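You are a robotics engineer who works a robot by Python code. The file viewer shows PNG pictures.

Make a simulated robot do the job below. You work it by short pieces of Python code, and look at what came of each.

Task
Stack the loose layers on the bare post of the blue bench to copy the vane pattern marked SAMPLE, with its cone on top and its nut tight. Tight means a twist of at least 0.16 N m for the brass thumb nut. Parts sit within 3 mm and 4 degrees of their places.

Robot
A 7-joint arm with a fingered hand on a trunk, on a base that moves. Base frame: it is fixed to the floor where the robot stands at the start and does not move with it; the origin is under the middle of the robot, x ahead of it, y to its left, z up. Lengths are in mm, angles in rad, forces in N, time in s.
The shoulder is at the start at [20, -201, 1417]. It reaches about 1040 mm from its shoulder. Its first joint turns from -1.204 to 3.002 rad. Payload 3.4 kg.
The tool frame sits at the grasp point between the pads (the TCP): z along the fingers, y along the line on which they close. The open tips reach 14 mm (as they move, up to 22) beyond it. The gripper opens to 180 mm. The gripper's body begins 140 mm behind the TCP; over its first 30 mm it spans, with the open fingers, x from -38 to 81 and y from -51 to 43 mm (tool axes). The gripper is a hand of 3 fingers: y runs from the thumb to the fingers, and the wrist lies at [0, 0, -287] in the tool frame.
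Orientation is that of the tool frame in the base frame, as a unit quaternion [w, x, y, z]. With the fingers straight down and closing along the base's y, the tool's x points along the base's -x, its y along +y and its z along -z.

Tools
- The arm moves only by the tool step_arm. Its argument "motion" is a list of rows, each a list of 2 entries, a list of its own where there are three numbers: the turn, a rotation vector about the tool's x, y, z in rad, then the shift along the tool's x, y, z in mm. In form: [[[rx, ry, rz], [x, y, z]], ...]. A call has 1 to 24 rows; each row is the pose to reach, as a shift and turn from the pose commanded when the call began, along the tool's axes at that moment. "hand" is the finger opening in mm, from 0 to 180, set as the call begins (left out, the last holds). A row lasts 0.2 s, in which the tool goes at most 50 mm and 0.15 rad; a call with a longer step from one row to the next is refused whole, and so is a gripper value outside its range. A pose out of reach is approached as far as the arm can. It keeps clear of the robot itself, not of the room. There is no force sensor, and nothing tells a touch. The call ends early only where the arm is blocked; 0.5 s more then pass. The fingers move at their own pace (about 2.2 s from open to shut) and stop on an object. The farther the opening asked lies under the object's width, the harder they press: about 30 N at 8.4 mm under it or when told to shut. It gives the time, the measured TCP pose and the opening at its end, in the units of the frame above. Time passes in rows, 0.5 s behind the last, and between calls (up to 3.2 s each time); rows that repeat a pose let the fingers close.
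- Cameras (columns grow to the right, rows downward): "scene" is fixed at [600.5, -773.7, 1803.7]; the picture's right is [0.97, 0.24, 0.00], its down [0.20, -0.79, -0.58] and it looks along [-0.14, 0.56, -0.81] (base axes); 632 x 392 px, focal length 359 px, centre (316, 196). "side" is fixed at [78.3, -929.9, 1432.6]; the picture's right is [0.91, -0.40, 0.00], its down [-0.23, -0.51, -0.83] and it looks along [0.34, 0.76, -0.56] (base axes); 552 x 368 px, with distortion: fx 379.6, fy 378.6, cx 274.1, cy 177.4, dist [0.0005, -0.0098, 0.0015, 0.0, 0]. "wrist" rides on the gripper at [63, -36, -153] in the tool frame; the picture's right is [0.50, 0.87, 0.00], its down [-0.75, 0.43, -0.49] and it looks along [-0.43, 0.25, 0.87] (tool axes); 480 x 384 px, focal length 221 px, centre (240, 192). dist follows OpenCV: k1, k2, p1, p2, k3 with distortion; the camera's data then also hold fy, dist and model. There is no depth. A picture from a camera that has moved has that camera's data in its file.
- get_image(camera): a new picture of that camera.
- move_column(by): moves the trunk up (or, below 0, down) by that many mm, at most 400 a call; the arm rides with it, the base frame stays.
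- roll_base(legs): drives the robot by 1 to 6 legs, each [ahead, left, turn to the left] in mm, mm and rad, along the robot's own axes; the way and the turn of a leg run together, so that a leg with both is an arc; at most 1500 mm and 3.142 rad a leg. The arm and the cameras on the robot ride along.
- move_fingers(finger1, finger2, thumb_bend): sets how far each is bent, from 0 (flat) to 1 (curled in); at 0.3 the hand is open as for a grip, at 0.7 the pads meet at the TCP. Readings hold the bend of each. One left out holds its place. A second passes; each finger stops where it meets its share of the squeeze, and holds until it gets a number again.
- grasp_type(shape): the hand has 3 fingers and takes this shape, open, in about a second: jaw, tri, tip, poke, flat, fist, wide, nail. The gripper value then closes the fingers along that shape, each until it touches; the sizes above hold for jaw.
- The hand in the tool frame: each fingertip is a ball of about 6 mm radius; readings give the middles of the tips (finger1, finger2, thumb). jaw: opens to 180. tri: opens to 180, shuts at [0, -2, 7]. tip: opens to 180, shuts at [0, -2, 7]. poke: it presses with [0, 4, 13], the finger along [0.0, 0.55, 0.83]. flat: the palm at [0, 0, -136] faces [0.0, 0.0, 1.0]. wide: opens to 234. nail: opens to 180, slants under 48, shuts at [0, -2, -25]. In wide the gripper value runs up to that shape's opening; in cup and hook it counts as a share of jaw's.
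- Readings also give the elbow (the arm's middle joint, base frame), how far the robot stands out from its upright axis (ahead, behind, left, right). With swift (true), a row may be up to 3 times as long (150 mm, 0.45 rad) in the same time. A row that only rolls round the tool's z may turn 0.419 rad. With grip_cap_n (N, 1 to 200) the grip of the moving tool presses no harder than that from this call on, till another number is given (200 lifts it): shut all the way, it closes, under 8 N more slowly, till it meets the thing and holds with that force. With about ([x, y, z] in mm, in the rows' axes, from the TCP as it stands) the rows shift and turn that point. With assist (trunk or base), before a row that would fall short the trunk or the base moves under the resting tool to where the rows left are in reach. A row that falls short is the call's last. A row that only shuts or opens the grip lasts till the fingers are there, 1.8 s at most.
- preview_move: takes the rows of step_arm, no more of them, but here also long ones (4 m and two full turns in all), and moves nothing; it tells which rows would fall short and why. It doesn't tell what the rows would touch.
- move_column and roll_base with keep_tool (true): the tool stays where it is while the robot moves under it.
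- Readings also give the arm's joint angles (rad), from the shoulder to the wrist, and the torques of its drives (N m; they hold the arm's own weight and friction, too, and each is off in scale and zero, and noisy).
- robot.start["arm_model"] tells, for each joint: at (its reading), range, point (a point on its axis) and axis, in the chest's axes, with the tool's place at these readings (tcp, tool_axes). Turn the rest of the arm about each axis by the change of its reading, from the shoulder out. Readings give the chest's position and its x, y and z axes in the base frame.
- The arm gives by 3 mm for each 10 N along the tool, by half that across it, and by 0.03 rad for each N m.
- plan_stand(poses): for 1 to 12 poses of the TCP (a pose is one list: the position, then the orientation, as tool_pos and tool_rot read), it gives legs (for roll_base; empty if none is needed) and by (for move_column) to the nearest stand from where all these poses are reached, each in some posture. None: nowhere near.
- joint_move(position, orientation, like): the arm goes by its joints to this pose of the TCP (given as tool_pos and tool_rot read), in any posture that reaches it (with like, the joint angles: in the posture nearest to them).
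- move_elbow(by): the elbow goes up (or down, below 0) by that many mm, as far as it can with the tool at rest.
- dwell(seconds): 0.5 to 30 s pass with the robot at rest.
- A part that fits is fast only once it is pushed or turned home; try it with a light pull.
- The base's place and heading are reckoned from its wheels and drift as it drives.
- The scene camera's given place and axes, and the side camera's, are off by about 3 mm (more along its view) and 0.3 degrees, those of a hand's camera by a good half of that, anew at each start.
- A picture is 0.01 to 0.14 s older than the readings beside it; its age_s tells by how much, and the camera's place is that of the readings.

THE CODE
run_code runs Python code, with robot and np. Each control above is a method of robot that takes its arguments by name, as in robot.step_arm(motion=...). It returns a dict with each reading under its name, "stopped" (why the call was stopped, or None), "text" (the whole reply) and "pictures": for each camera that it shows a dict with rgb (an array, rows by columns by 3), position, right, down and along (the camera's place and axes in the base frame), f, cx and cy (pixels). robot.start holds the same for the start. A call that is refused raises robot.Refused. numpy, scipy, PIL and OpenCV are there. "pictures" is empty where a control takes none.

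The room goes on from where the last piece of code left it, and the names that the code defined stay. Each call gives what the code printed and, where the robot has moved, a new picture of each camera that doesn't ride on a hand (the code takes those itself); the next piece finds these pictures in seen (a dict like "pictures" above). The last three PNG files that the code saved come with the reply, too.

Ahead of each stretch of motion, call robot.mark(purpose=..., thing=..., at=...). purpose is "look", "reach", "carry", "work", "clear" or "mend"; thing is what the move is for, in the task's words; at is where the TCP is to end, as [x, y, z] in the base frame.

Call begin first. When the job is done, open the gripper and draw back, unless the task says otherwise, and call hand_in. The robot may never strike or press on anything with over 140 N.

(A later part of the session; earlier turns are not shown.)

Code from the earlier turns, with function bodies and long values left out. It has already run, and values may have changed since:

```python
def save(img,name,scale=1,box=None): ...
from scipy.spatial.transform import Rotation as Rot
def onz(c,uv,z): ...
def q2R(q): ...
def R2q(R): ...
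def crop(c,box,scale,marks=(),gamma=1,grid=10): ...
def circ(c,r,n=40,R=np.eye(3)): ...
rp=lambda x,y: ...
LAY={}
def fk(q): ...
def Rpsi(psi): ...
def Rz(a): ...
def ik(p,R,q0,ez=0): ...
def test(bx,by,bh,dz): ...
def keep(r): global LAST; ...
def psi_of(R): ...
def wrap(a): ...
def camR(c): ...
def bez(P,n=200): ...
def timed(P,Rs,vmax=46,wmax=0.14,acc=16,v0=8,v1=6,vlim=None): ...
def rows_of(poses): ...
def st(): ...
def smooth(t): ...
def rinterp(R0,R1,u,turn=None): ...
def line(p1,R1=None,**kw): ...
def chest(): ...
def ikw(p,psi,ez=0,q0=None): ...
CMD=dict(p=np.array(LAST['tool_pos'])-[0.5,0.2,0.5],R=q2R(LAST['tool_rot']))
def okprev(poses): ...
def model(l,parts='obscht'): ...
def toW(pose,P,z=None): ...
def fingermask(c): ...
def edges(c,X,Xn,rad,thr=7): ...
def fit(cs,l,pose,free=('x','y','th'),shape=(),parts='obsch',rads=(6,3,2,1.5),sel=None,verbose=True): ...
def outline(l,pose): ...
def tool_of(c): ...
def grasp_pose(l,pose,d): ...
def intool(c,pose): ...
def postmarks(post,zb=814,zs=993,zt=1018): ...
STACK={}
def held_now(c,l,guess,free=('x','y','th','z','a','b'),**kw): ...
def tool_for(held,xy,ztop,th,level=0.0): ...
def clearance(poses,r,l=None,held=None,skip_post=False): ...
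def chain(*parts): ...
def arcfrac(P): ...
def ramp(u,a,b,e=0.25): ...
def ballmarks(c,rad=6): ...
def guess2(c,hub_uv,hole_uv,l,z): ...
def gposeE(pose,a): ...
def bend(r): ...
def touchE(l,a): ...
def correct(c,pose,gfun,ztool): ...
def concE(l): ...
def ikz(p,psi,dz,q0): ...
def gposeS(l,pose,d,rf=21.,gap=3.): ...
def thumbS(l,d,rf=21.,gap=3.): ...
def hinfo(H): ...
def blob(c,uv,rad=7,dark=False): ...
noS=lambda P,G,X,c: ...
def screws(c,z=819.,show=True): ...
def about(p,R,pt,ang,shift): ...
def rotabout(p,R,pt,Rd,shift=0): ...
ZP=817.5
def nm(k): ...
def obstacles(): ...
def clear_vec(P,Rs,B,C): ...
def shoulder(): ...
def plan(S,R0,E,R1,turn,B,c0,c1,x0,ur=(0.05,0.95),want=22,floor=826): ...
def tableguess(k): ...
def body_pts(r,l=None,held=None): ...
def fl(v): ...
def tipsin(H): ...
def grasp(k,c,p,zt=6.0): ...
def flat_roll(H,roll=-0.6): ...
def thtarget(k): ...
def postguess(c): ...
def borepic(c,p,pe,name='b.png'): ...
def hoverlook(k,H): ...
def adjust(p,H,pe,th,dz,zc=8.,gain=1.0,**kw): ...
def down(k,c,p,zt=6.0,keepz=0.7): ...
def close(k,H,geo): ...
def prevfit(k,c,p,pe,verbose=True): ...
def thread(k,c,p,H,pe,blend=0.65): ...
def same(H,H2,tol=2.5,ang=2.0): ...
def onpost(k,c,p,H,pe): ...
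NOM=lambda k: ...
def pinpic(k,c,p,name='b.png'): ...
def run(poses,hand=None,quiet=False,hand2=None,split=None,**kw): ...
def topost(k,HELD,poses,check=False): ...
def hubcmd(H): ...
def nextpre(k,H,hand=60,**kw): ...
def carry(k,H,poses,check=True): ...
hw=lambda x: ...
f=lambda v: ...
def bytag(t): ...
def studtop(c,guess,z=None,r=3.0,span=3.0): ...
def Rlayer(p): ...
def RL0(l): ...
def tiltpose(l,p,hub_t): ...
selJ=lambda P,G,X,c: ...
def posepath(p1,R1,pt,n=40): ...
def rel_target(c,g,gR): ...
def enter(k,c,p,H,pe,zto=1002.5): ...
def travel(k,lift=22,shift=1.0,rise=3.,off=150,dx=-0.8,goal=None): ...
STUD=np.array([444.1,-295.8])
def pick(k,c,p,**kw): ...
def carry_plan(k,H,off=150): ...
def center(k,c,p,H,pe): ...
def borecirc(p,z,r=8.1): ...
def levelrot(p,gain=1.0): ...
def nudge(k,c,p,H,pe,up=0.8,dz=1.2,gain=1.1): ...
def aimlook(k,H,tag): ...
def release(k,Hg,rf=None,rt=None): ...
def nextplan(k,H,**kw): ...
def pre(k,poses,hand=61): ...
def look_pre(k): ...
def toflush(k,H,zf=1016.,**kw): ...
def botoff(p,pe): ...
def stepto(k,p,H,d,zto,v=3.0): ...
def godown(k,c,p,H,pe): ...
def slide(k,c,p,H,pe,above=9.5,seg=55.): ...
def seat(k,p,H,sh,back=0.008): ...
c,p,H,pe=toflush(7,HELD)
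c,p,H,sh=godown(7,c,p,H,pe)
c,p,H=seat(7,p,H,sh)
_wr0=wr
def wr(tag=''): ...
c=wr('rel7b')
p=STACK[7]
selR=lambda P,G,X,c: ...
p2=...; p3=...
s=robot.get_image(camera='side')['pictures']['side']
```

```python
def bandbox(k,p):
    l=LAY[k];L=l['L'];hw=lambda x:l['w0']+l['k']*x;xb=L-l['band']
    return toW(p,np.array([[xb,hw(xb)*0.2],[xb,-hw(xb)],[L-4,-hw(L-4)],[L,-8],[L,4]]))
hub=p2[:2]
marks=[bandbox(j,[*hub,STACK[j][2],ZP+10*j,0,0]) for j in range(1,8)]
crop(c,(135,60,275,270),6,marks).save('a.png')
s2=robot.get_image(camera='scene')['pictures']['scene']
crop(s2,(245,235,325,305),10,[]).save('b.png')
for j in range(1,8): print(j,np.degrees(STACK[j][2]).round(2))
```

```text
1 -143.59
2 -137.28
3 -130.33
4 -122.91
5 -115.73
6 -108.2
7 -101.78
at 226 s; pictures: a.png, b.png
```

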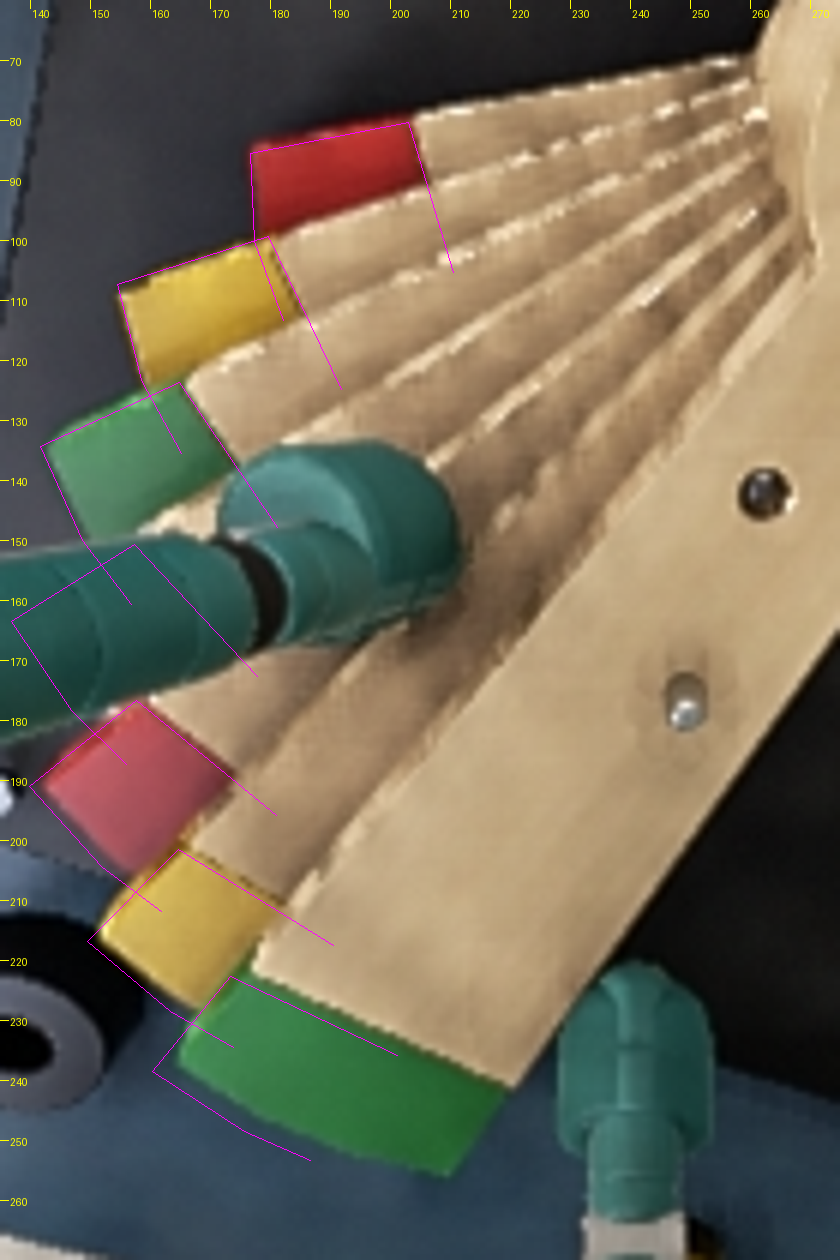

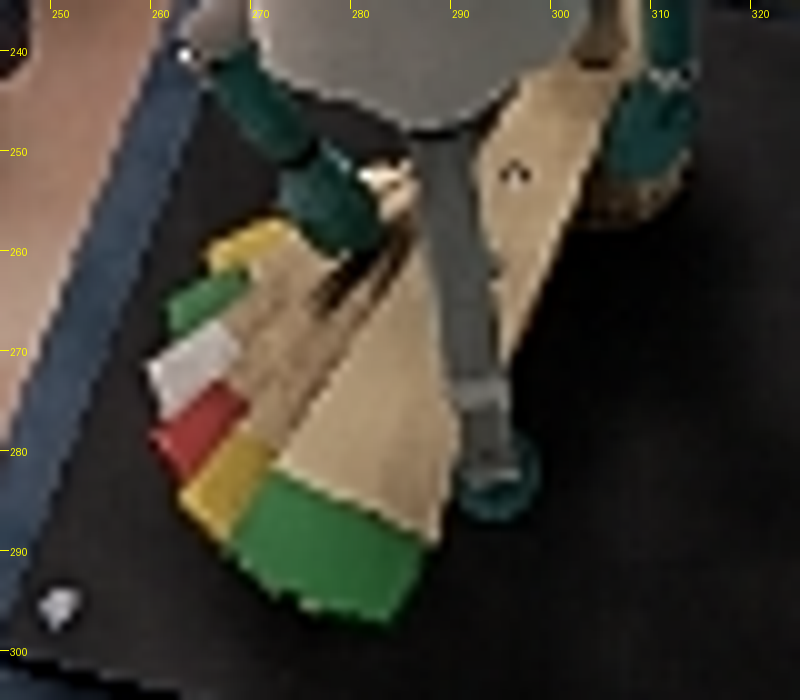

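```python
STACK[7]=np.array([445.6,-295.6,np.radians(-101.15),888.1,0.0,np.radians(1.55)])
def release(k,Hg,rf=None,rt=None):
    robot.mark(purpose='clear',thing=nm(k),at=[float(x) for x in CMD['p']])
    f=np.array(LAST['fingertips']);y=Hg[0][1]+LAY[k]['w0']+6
    if rf is None: rf=2*(y+1.0)-1.5
    if rt is None: rt=-f[2,1]+10
    keep(robot.move_fingers(finger1=bend(rf),finger2=bend(rf+1),thumb_bend=bend(rt)))
    c=wr('rel%d'%k);h=Hg[0].copy();t,R=tool_of(c);hw=t+R@h;Rl=R@Hg[1];th=np.arctan2(Rl[1,0],Rl[0,0])
    p,_=fit(c,LAY[k],[hw[0],hw[1],th,hw[2]-1,0,STACK[k-1][5]],('x','y','th','z','a','b'),sel=noS)
    STACK[k]=p.copy();STACK[k][4]=0;H=intool(c,p);print('RELEASED',k,'rf %.1f'%rf,'z-want %.2f'%(p[3]-ZP-10*k),'nom-th %.2f'%np.degrees(wrap(NOM(k)-p[2])),'tilt',np.degrees(p[4:]),hinfo(H))
    l=LAY[k];g=[]
    for f in LAST['fingertips']:
        x=H[1].T@(np.array(f)-H[0]);g.append(abs(x[1])-6-(l['w0']+l['k']*x[0]))
    print('  gaps',np.round(g,1));pinpic(k,c,p,'b.png')
    crop(c,(110,20,370,290),3,outline(LAY[k],p)).save('c.png')
    assert -2<p[3]-ZP-10*k<4 and abs(np.degrees(p[5]))<3.6,'not flat'
    return c,p,H,g
def nextplan(k,H,**kw):
    c,p,H,g=release(k,H)
    poses=travel(k+1,shift=float(np.clip(4-min(g[:2]),0.5,4.5)),rise=1.5,dx=-2.0,**kw);print(len(poses),okprev(poses))
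    return poses
def seat(k,p,H,sh,back=0.008):
    th1=thtarget(k);th2=th1+np.clip(NOM(k)-th1,-back,back);prev=STACK[k-1]
    pitch=0.85*prev[5];zg=H[0][2]+H[1][2,0]*H[0][0];extra=min(0.2,zg-5.0)
    zt=ZP+10*k+0.6*np.clip(prev[3]-ZP-10*(k-1),-0.5,4)-extra;dz=p[3]-zt
    hubC=hubcmd(H);z=np.linspace(0,dz,50);P=[];Rs=[];ax=Rz(p[2])@[0,1,0]
    for x in z:
        u=min(1,x/2.0);v=np.clip((x-(dz-4))/4,0,1)
        Q=Rz(u*wrap(th1-p[2])+v*(th2-th1))@Rot.from_rotvec(ax*(pitch-p[5])*x/dz).as_matrix()@CMD['R']
        P.append(hubC+np.r_[u*sh*0.6,-x]-Q@H[0]);Rs.append(Q)
    print('seat dz %.1f extra %.1f th %.2f -> %.2f -> %.2f pitch %.2f -> %.2f'%(dz,extra,*np.degrees([p[2],th1,th2,p[5],pitch])))
    run(timed(P,Rs,vmax=3.5,wmax=0.04,acc=2,v0=2.5,v1=2),quiet=True)
    c=wr('seat%d'%k);p,H2,_=held_now(c,LAY[k],H,sel=noS,verbose=False);print('seat',hinfo(H2),'D',H2[0]-H[0],'tilt',np.degrees(p[4:]),'z-want %.2f'%(p[3]-ZP-10*k),'nom-th %.2f'%np.degrees(wrap(NOM(k)-p[2])),LAST['fingertips'])
    pinpic(k,c,p);crop(c,(110,20,370,290),3,outline(LAY[k],p)+outline(LAY[k-1],STACK[k-1])[:1]).save('a.png')
    return c,p,H2
poses=travel(8,shift=2.0,rise=1.5,dx=-2.0);print(len(poses))
c,p,ok=pre(8,poses)
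```

```text
len 730 pen 0.1 minclear 21.8 zmax 938
turn 99.28498368849547
20
  elbow [359.7, -367.2, 1340.9] tcp [616.1, -138.6, 912.9]
  elbow [517.1, -66.2, 1269.4] tcp [680.1, 235.8, 840.7]
q [1.307, 0.457, -1.819, 1.454, 1.353, -1.192, -0.201] [[32.0, 19.0, 7.4], [-31.3, 17.2, 7.4], [-0.5, -36.8, 7.1]]
fit xy [601.3  231.64] th -2.34 z 808.86 tilt [0. 0.] n 220 inl 1.00 bias -0.08 {'w0': 12.047, 'k': 0.078, 'L': 182.403, 'rh': 75.034, 'ah': -3.479} {'h': -0.07, 'c': 0.01, 'b': 0.07, 's': 0.0, 'o': -0.03, 'S': 0.0}
pre ok True hub [78.48 -1.13 31.93] yaw 4.10 pitch(hub low+) -0.20 roll -0.25 [ 1.89  0.33 -3.97] pin below 75.0
at 232 s; pictures: scene, side, a.png
```

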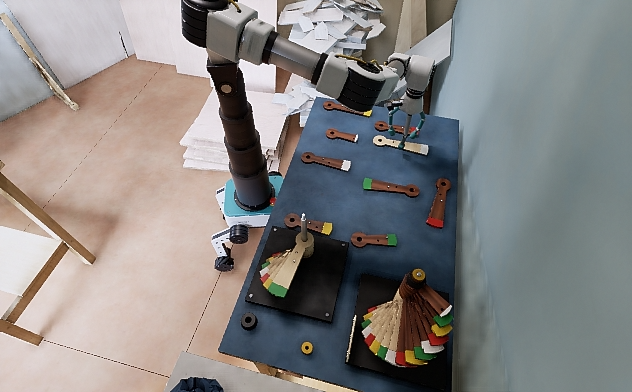

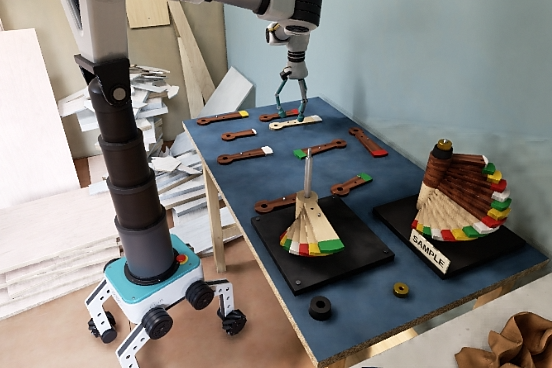

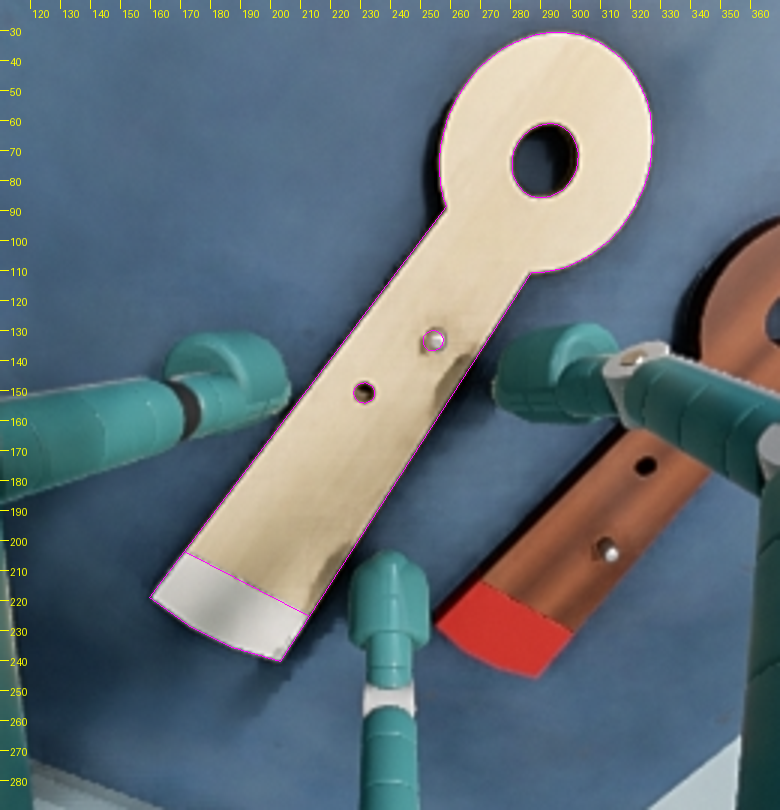

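```python
HELD=pick(8,c,p,zt=6.3)
c,p,H,pe=toflush(8,HELD)
c,p,H,sh=godown(8,c,p,H,pe)
c,p,H=seat(8,p,H,sh)
```

```text
free 6.971466853792741
fit xy [600.32 231.03] th -2.23 z 809.13 tilt [0. 0.] n 210 inl 1.00 bias -0.12 {} {'h': -0.01, 'c': -0.11, 'b': 0.1, 's': -0.06, 'o': 0.03, 'S': -0.02}
low hub [76.45 -3.47  6.27] yaw 4.59 pitch(hub low+) -0.03 roll -0.15 [[42.5, 26.0, -1.2], [105.8, 29.2, -1.1], [79.4, -27.1, -0.7]] err [ 1.89  0.33 -3.97] -> [ 0.76  0.21 -2.52]
t 234.2 pos [676.1 236.  815.1] err [ 0.29 -1.45 -2.84] psi -177.82 roterr(deg) [-0.23 -0.    0.03] w 39.5
   tips [[32.5, 22.8, 7.8], [-32.0, 23.6, 7.2], [-0.1, -19.8, 8.1]] q [1.265, 0.431, -1.824, 1.401, 1.333, -1.161, -0.222] tq [24.38, 0.65, 8.75, 0.64, -0.82, 0.08, -0.07]
fit xy [600.48 241.56] th -2.08 z 809.09 tilt [0.26 0.11] n 191 inl 0.98 bias -0.14 {} {'h': -0.13, 'c': -0.01, 'b': 0.08, 's': 0.01, 'o': 0.0, 'S': -0.02}
grip hub [75.95  7.26  6.17] yaw 4.40 pitch(hub low+) -0.17 roll -0.42 [[42.1, 18.8, -1.6], [106.4, 24.6, -0.9], [77.9, -21.1, -1.5]]
fit xy [600.57 243.39] th -2.17 z 830.85 tilt [-1.28 -0.04] n 192 inl 0.98 bias -0.22 {} {'h': -0.11, 'c': -0.08, 'b': 0.04, 's': 0.03, 'o': -0.03, 'S': -0.0}
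lift hub [75.92  8.14  5.92] yaw 4.42 pitch(hub low+) -0.04 roll 1.14 [[42.0, 19.3, -1.8], [106.7, 24.1, -2.0], [78.4, -22.4, -1.4]] elbow [520.8, -64.1, 1265.5]
turn -91.73274027609709
len 710 pen 0.0 minclear 19.8 zmax 1060
19
elbow [70.5, -421.1, 1374.3] q [1.532, 2.19, -1.655, 2.297, 1.492, -1.459, 0.433]
hover hub [75.42  8.05  5.9 ] yaw 4.30 pitch(hub low+) -0.00 roll 0.55 tilt [ 0.24 -0.32] err [ 0.64  0.18 -0.53] hub->stud [-0.83  0.65] z 1039.1
prev heading now -100.12, at release -101.15
adjust [0.   0.69] -0.12 -23.1
flush hub [75.42  8.05  5.84] yaw 4.31 pitch(hub low+) 0.02 roll 0.62 z 1016.0 tilt [ 0.51 -0.15] r 2.71 bot->stud [ 0.59 -0.31] e [-0.48  0.57] hubcmd [ 444.32 -295.92]
cent hub [75.44  8.03  5.83] yaw 4.27 pitch(hub low+) 0.01 roll 0.38 z 1008.3 tilt [ 0.82 -0.15] r 2.72 bot->stud [0.09 1.11] e [-0.56 -0.6 ] hubcmd [ 444.81 -296.16]
probe hub [75.17  7.9   4.84] yaw 4.18 pitch(hub low+) -0.73 roll -0.02 z 1003.4 tilt [1.14 0.54] r 2.93 bot->stud [-0.66 -0.49] e [0.03 0.29] hubcmd [ 444.75 -295.54]
Traceback (most recent call last):
  File "code107", line 3, in <module>
    c,p,H,sh=godown(8,c,p,H,pe)
             ~~~~~~^^^^^^^^^^^^
  File "code101", line 26, in godown
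    assert H[0][2]-H2[0][2]<0.7,'caught on the rim'
           ^^^^^^^^^^^^^^^^^^^^
AssertionError: caught on the rim
at 244 s; pictures: scene, side, a.png, b.png, c.png
```

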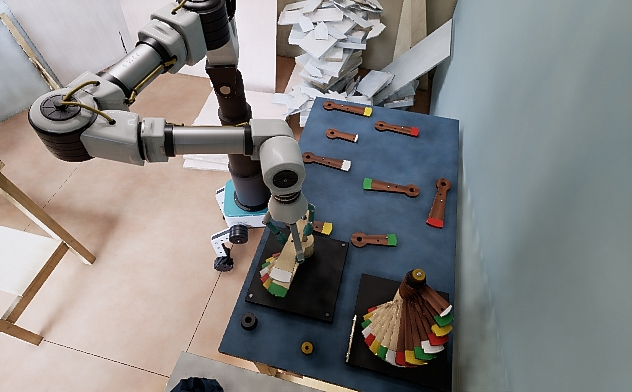

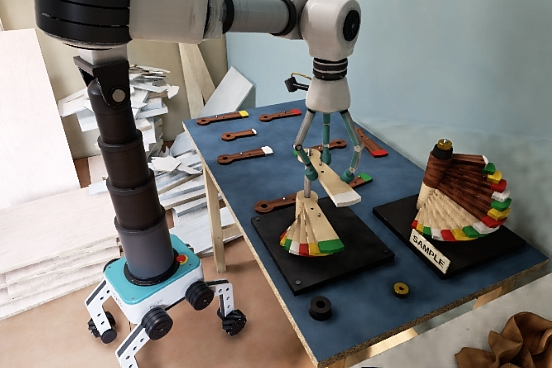

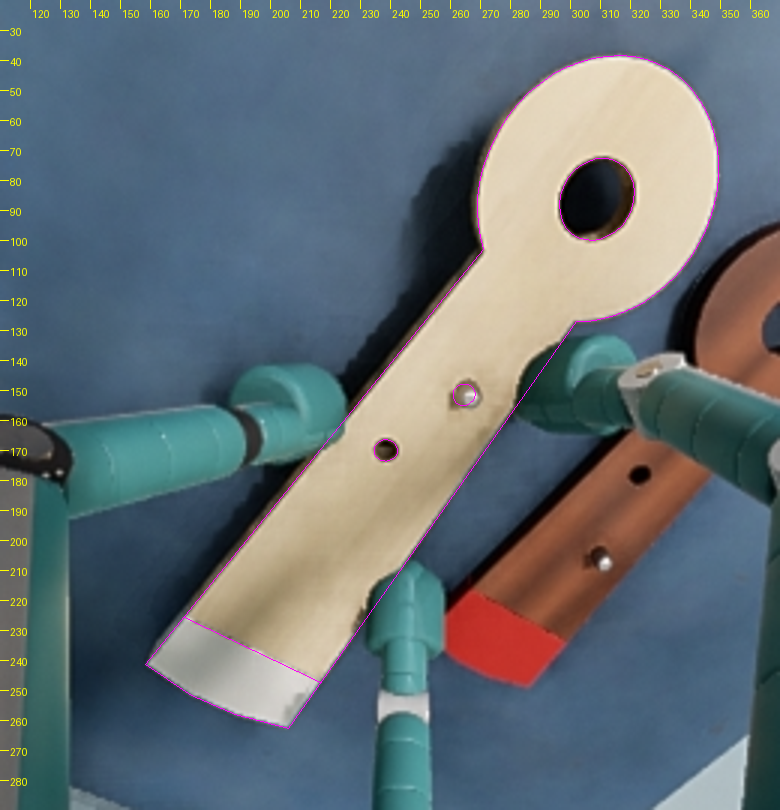

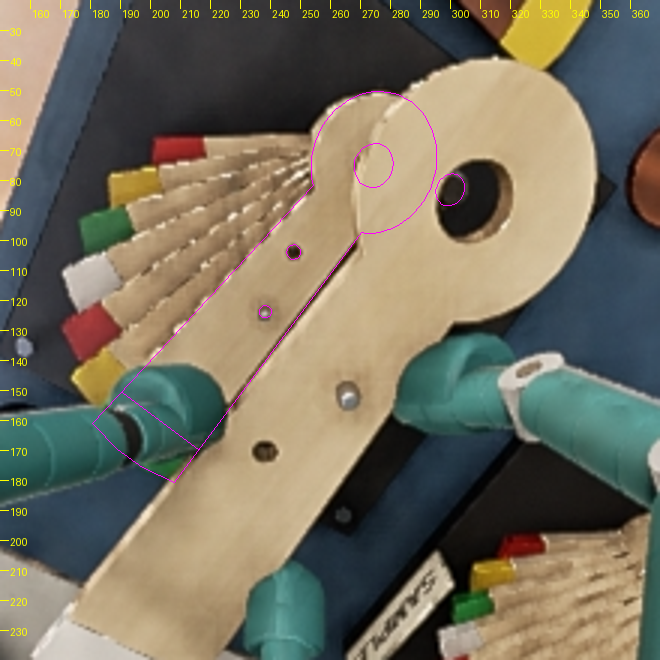

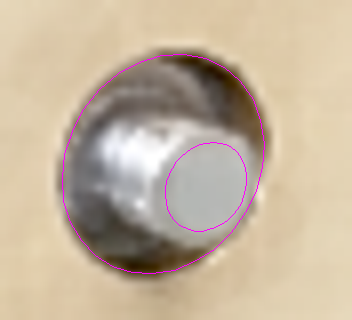

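```python
def nudge(k,c,p,H,pe,up=0.4,dz=1.5,gain=0.7):
    d=gain*botoff(p,pe);print('nudge',d)
    b=H[0]-10*H[1][:,2];B=CMD['p']+CMD['R']@b;Q=(levelrot(p,0.6) if abs(p[5])>0.025 else np.eye(3))@CMD['R']
    run([(B+np.r_[d,up]-Q@b,Q),(B+np.r_[d,-dz]-Q@b,Q)],quiet=True)
    return aimlook(k,H,'nudge')
def through(k,c,p,H,pe,Hfree):
    """nudge till the bore is over the rim"""
    for i in range(3):
        if p[3]<1002.6 or Hfree[0][2]-H[0][2]<0.6 and p[3]<1003.6: return c,p,H,pe
        assert abs(np.degrees(p[5]))<3,'tilted on the rim'
        c,p,H,pe=nudge(k,c,p,H,pe)
    raise RuntimeError('caught on the rim')
def godown(k,c,p,H,pe):
    d=botoff(p,pe);stepto(k,p,H,0.65*d if np.linalg.norm(d)>0.4 else 0*d,1007.8)
    c,p,H2,pe=aimlook(k,H,'cent');assert same(H,H2,1.2,1.0),'cent';H=H2
    d=botoff(p,pe);assert np.linalg.norm(d)<1.8,'off'
    stepto(k,p,H,0.55*d if np.linalg.norm(d)>0.25 else 0*d,1001.5,v=2.2)
    c,p,H2,pe=aimlook(k,H,'probe')
    c,p,H2,pe=through(k,c,p,H2,pe,H)
    return slide(k,c,p,H2,pe)
Hf=H;c,p,H,pe=aimlook(8,H,'probe')
c,p,H,pe=through(8,c,p,H,pe,Hf)
c,p,H,sh=slide(8,c,p,H,pe)
c,p,H=seat(8,p,H,sh)
```

```text
probe hub [75.16  7.88  4.82] yaw 4.17 pitch(hub low+) -0.75 roll -0.09 z 1003.4 tilt [1.2  0.57] r 2.96 bot->stud [-0.67 -0.48] e [0.05 0.28] hubcmd [ 444.73 -295.55]
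nudge [-0.45 -0.33]
nudge hub [74.84  8.81  3.05] yaw 4.70 pitch(hub low+) -1.79 roll 0.48 z 1003.4 tilt [0.62 1.72] r 2.79 bot->stud [-0.39 -0.53] e [-0.43  0.74] hubcmd [ 445.17 -296.19]
nudge [-0.26 -0.35]
nudge hub [75.08  8.73  3.75] yaw 4.58 pitch(hub low+) -1.20 roll 0.38 z 1001.1 tilt [0.51 0.17] r 2.83 bot->stud [0.72 0.31] e [-1.29  0.12] hubcmd [ 444.86 -296.14]
slide z 954.9 hub [74.6   8.44  3.06] yaw 4.45 pitch(hub low+) -1.73 roll 0.26 D [-0.48 -0.29 -0.69] tilt [0.75 0.64] hubcmd [ 444.97 -296.12] dth 0.19
slide z 907.0 hub [74.84  8.29  3.74] yaw 4.38 pitch(hub low+) -1.34 roll -0.02 D [ 0.24 -0.15  0.69] tilt [0.91 0.27] hubcmd [ 444.42 -296.14] dth 0.02
seat dz 9.3 extra 0.2 th -94.02 -> -94.00 -> -94.00 pitch 0.27 -> 1.32
seat hub [74.74  8.41  2.3 ] yaw 4.22 pitch(hub low+) -1.98 roll 0.44 D [-0.11  0.12 -1.45] tilt [0.64 2.01] z-want 1.82 nom-th -0.39 [[32.0, 25.3, 8.2], [-32.8, 25.4, 7.7], [0.3, -19.0, 6.9]]
at 250 s; pictures: scene, side, c.png, b.png, a.png
```

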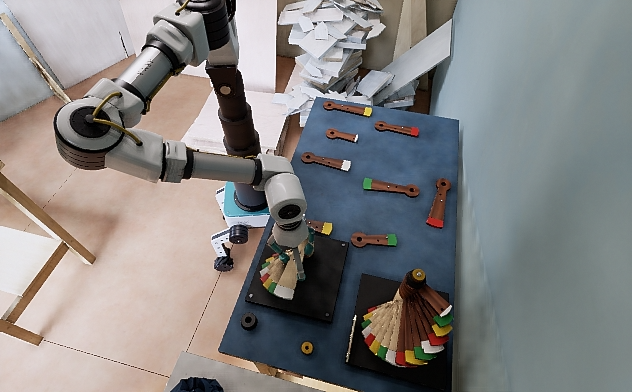

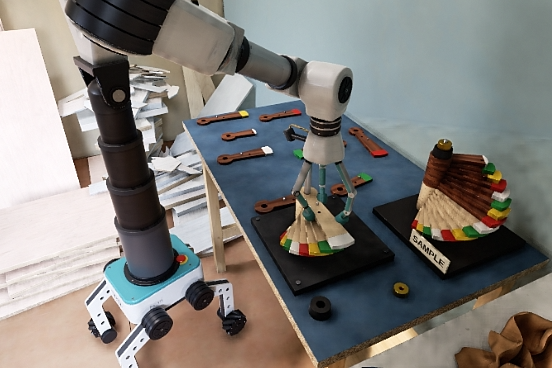

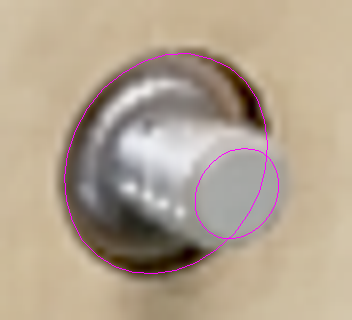

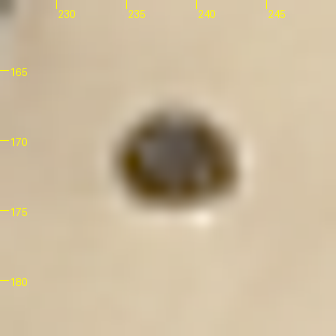

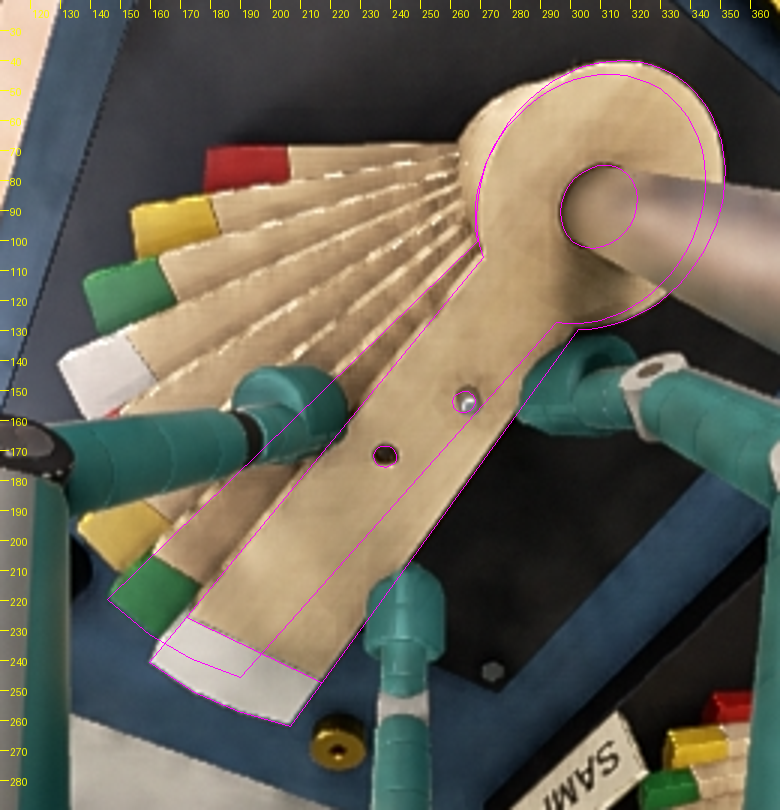

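```python
poses=nextplan(8,H)
for q,Q in poses[::2]: print(q,round(np.degrees(psi_of(Q))),'D %.0f'%np.linalg.norm(q+[0,0,287]-shoulder()))
```

```text
fit xy [ 446.06 -295.71] th -93.86 z 897.64 tilt [-1.2   1.81] n 122 inl 0.78 bias -0.18 {} {'h': 0.02, 'c': 0.02, 'b': 0.69, 'o': 0.06, 's': -0.08}
RELEASED 8 rf 53.4 z-want 0.14 nom-th -0.14 tilt [-1.2   1.81] hub [75.07  9.29  3.41] yaw 4.59 pitch(hub low+) -1.92 roll 2.45
  gaps [ 0.4  1.  10.4]
len 590 pen 384.5 minclear 21.8 zmax 943
turn -3.205407421007998
17 True
[ 440.35 -372.81  903.5 ] 91 D 475
[ 451.31 -373.07  936.14] 91 D 471
[ 526.26 -334.83  942.49] 90 D 497
[ 582.49 -266.28  940.22] 90 D 509
[ 630.77 -191.67  934.1 ] 89 D 526
[ 687.73 -124.5   921.2 ] 89 D 569
[752.3  -66.47 901.4 ] 88 D 632
[818.69 -18.28 872.55] 87 D 704
[845.57  -1.49 845.  ] 87 D 739
at 251 s; pictures: scene, side, b.png, c.png
```

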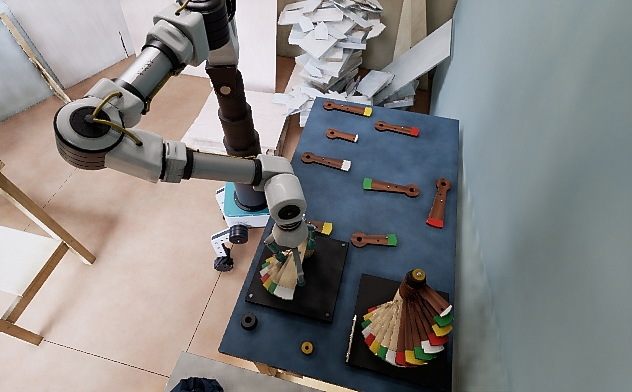

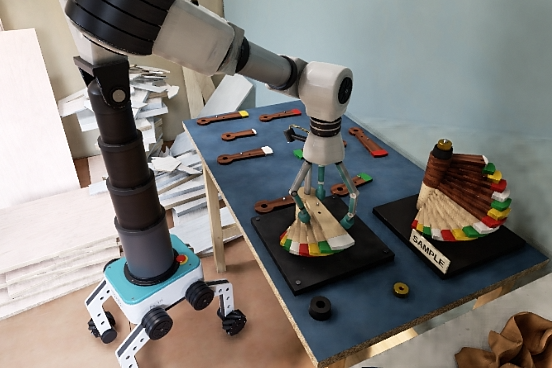

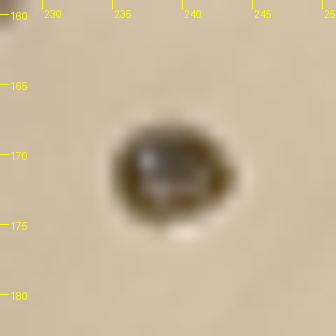

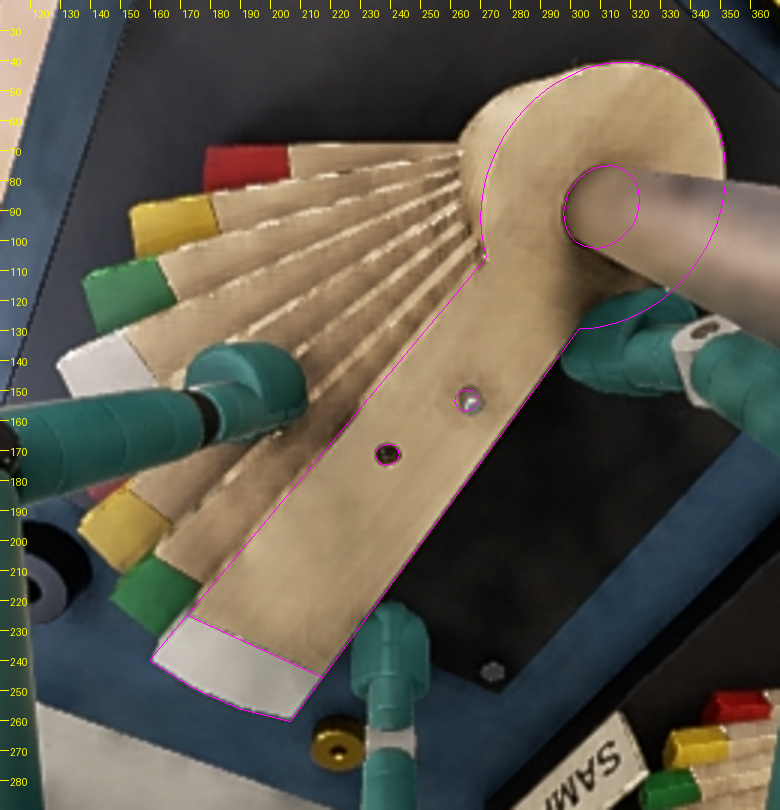

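```python
s2=robot.get_image(camera='scene')['pictures']['scene'];s=robot.get_image(camera='side')['pictures']['side']
marks=[np.array([[x,y,0] for y in np.linspace(400,1600,8)]) for x in (900,1000,1100)]
crop(s2,(330,0,520,200),5,marks,gamma=0.7).save('a.png')
crop(s,(180,0,420,180),4,marks,gamma=0.7).save('b.png')
for u in [(459,120),(457,250),(456,370)]: print(u,onz(s2,np.array(u,float),800))
```

```text
(459, 120) [898.05 429.68 800.  ]
(457, 250) [ 901.46 -171.3   800.  ]
(456, 370) [ 905.54 -520.44  800.  ]
at 251 s; pictures: a.png, b.png
```

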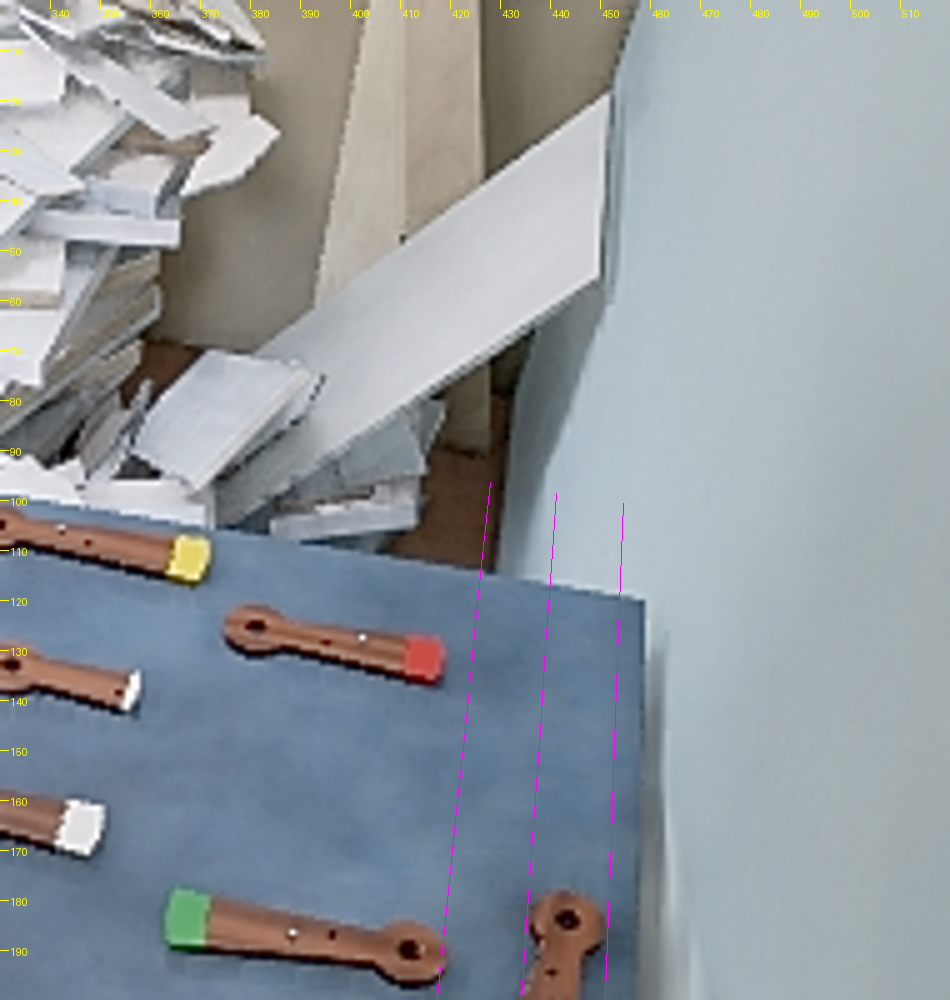

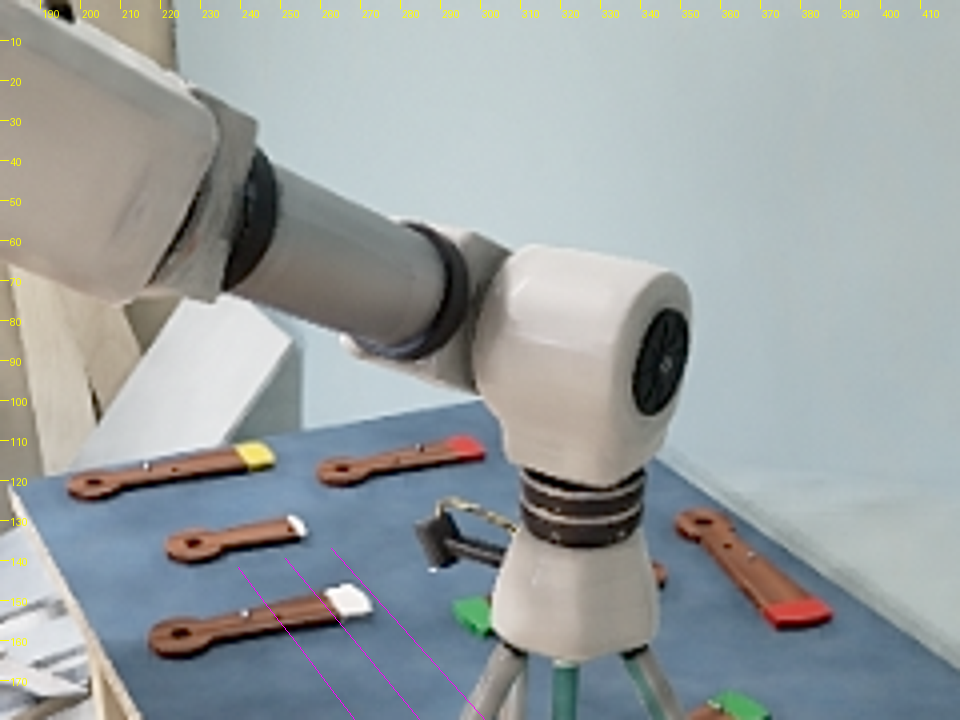

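```python
R=q2R(LAST['tool_rot']);t=np.array(LAST['tool_pos']);w=t-287*R[:,2];el=np.array(LAST['elbow']);fa=(w-el)/np.linalg.norm(w-el)
n=np.cross(fa,-R[:,2]);n/=np.linalg.norm(n);m=np.cross(-R[:,2],n);print(w,el,fa,n,m,LAST['stands out'])
a=np.linspace(0,2*np.pi,40)
def disc(ax,r): return w+ax*n+r*(np.cos(a)[:,None]*m+np.sin(a)[:,None]*R[:,2])
marks=[disc(50,42),disc(0,45),disc(-45,45),circ(w,60)]
crop(s,(270,35,380,140),8,marks).save('a.png');crop(s2,(245,160,325,240),10,marks).save('b.png')
```

```text
[ 431.3  -369.62 1187.83] [ 107.1 -428.6 1362.9] [ 0.87  0.16 -0.47] [ 0.18 -0.98  0.01] [0.98 0.18 0.02] [289.0, 278.0, 268.0, 687.0]
at 251 s; pictures: a.png, b.png
```

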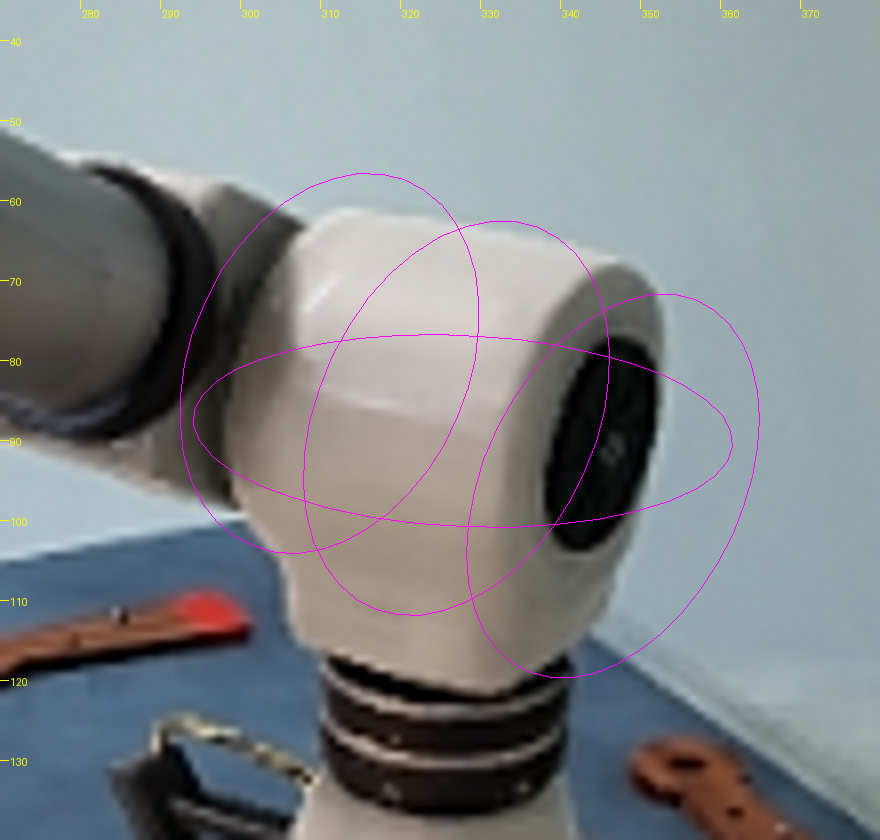

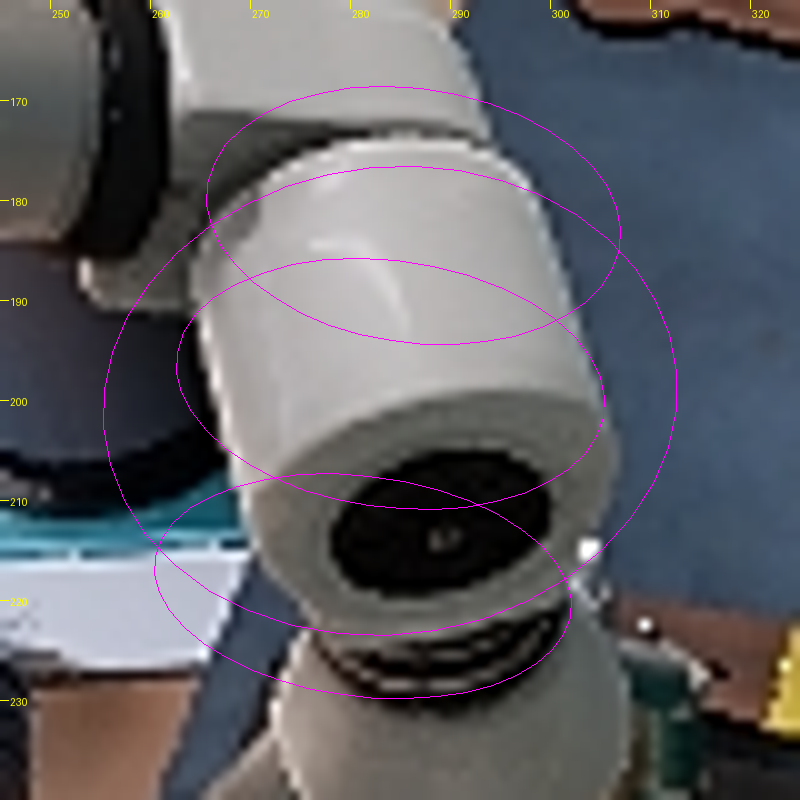

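```python
c,p,ok=pre(9,poses)
print(LAST['stands out']);save(c['rgb'],'b.png',1.5)
```

```text
elbow [302.0, -401.3, 1358.0] tcp [607.0, -227.4, 937.3]
  elbow [521.8, -105.3, 1282.4] tcp [846.5, -3.4, 840.2]
q [1.337, 0.555, -1.866, 0.84, 1.695, -1.124, 0.66] [[31.4, 18.2, 8.3], [-32.3, 18.7, 7.7], [0.3, -37.6, 6.8]]
fit xy [845.75  74.13] th -97.16 z 809.05 tilt [0. 0.] n 214 inl 0.86 bias -0.29 {'w0': 12.216, 'k': 0.078, 'L': 181.324, 'rh': 49.847, 'ah': -3.547} {'h': -0.04, 'c': 0.08, 'b': 0.09, 's': -0.0, 'o': 0.0, 'S': 0.03}
pre ok True hub [76.36 -3.03 31.6 ] yaw 4.90 pitch(hub low+) -0.14 roll -0.02 [ 0.21 -0.71 -4.17] pin below 51.4
[759.0, 275.0, 268.0, 465.0]
at 257 s; pictures: scene, side, a.png, b.png
```

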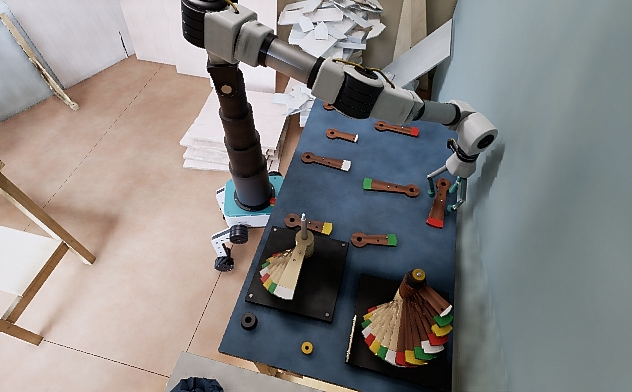

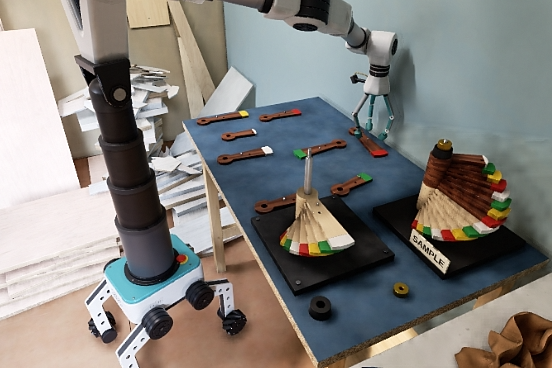

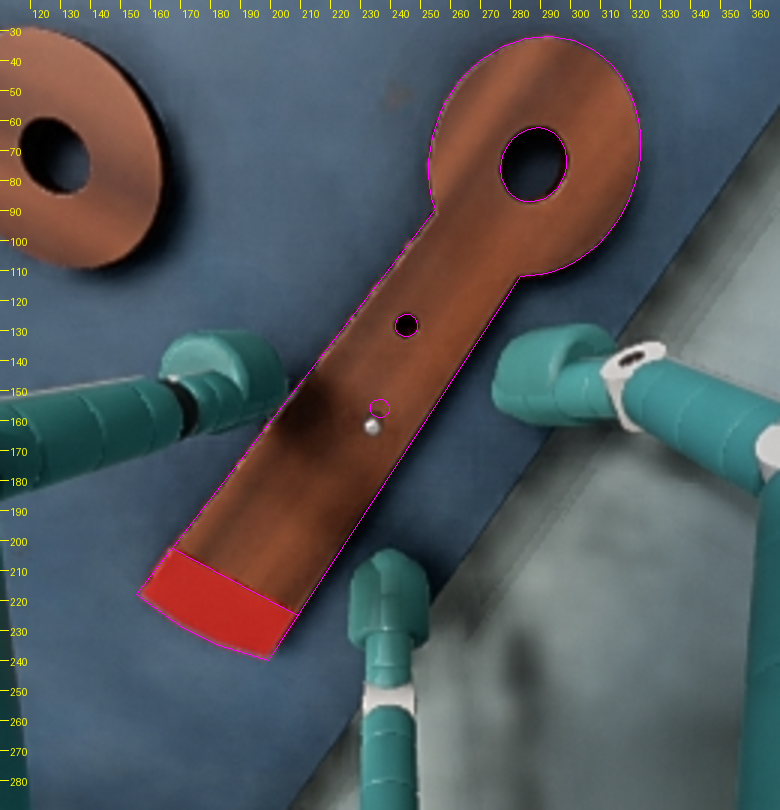

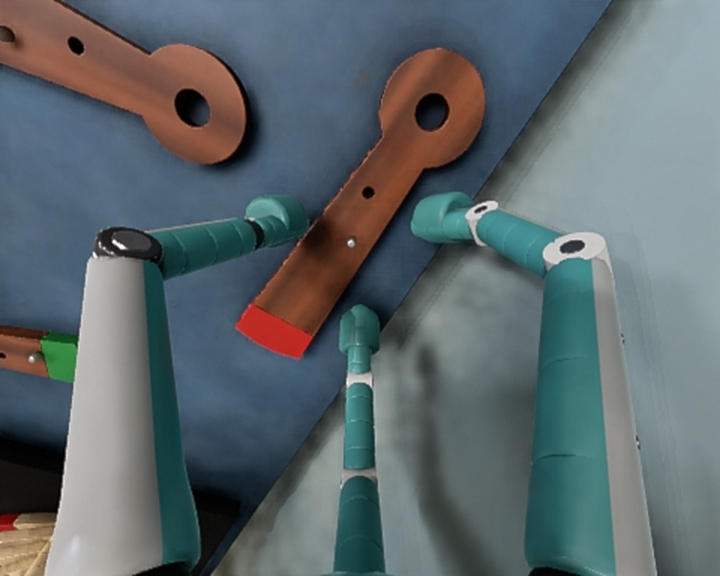

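```python
for k,r_ in {9:78,10:53,11:81,12:56,13:84,14:59,15:87}.items(): LAY[k]['rp']=r_
for k,r_ in {10:78,11:53,12:81,13:56,14:84,15:59,16:87}.items(): LAY[k]['rh']=r_
HELD=pick(9,c,p,zt=6.2)
c,p,H,pe=toflush(9,HELD)
crop(c,(110,20,370,290),3.5,outline(LAY[9],p)).save('a.png')
```

```text
free 7.807336085084259
fit xy [846.37  74.19] th -97.20 z 809.13 tilt [0. 0.] n 207 inl 0.91 bias -0.31 {} {'h': -0.1, 'c': -0.06, 'b': 0.1, 's': -0.02, 'o': 0.06, 'S': -0.03}
low hub [76.05 -4.01  6.83] yaw 4.38 pitch(hub low+) -0.08 roll -0.03 [[42.8, 25.6, -1.4], [106.3, 30.9, -0.7], [78.1, -27.7, 0.1]] err [ 0.21 -0.71 -4.17] -> [ 1.59 -0.53 -2.11]
t 259.6 pos [846.   -1.9 815.2] err [ 0.95 -0.47 -2.97] psi 87.16 roterr(deg) [-0.08  0.08  0.19] w 39.3
   tips [[32.2, 24.6, 7.8], [-31.7, 24.0, 7.8], [0.2, -19.2, 7.0]] q [1.279, 0.496, -1.838, 0.716, 1.702, -1.11, 0.604] tq [26.24, 2.63, 5.58, -2.54, -0.74, 0.08, -0.05]
fit xy [858.32  72.66] th -97.30 z 809.32 tilt [-0.18  0.07] n 188 inl 0.91 bias -0.31 {} {'h': -0.06, 'c': 0.19, 'b': 0.1, 's': -0.03, 'o': -0.01, 'S': -0.02}
grip hub [75.27  7.78  6.39] yaw 4.50 pitch(hub low+) -0.17 roll 0.22 [[41.6, 20.2, -1.2], [105.4, 24.6, -1.0], [77.0, -21.0, -0.5]]
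fit xy [858.19  72.98] th -96.94 z 830.99 tilt [-3.89  0.41] n 186 inl 0.76 bias -0.47 {} {'h': -0.14, 'c': -0.08, 'b': -0.03, 's': 0.01, 'o': -0.13, 'S': 0.24}
lift hub [75.25  8.27  5.59] yaw 4.06 pitch(hub low+) -0.47 roll 3.88 [[41.8, 19.4, -0.6], [106.3, 25.0, 0.8], [77.6, -23.0, -2.6]] elbow [520.4, -99.2, 1280.7]
turn 10.061070024564764
len 604 pen 257.4 minclear 19.9 zmax 1055
16
elbow [62.6, -418.5, 1328.0] q [1.745, 2.222, -1.763, 2.307, 1.422, -1.548, 0.304]
hover hub [74.87  8.51  6.  ] yaw 4.38 pitch(hub low+) -0.11 roll 2.27 tilt [ 1.04 -0.35] err [-0.55  0.34 -0.24] hub->stud [-0.45  0.32] z 1039.3
prev heading now -93.67, at release -93.86
adjust [-0.19  0.49] 0.64 -23.3
flush hub [74.83  8.49  5.83] yaw 4.37 pitch(hub low+) -0.19 roll 2.79 z 1016.2 tilt [ 0.5  -0.16] r 2.75 bot->stud [0.85 0.29] e [-1.54  0.08] hubcmd [ 444.49 -296.  ]
at 267 s; pictures: scene, side, b.png, c.png, a.png
```

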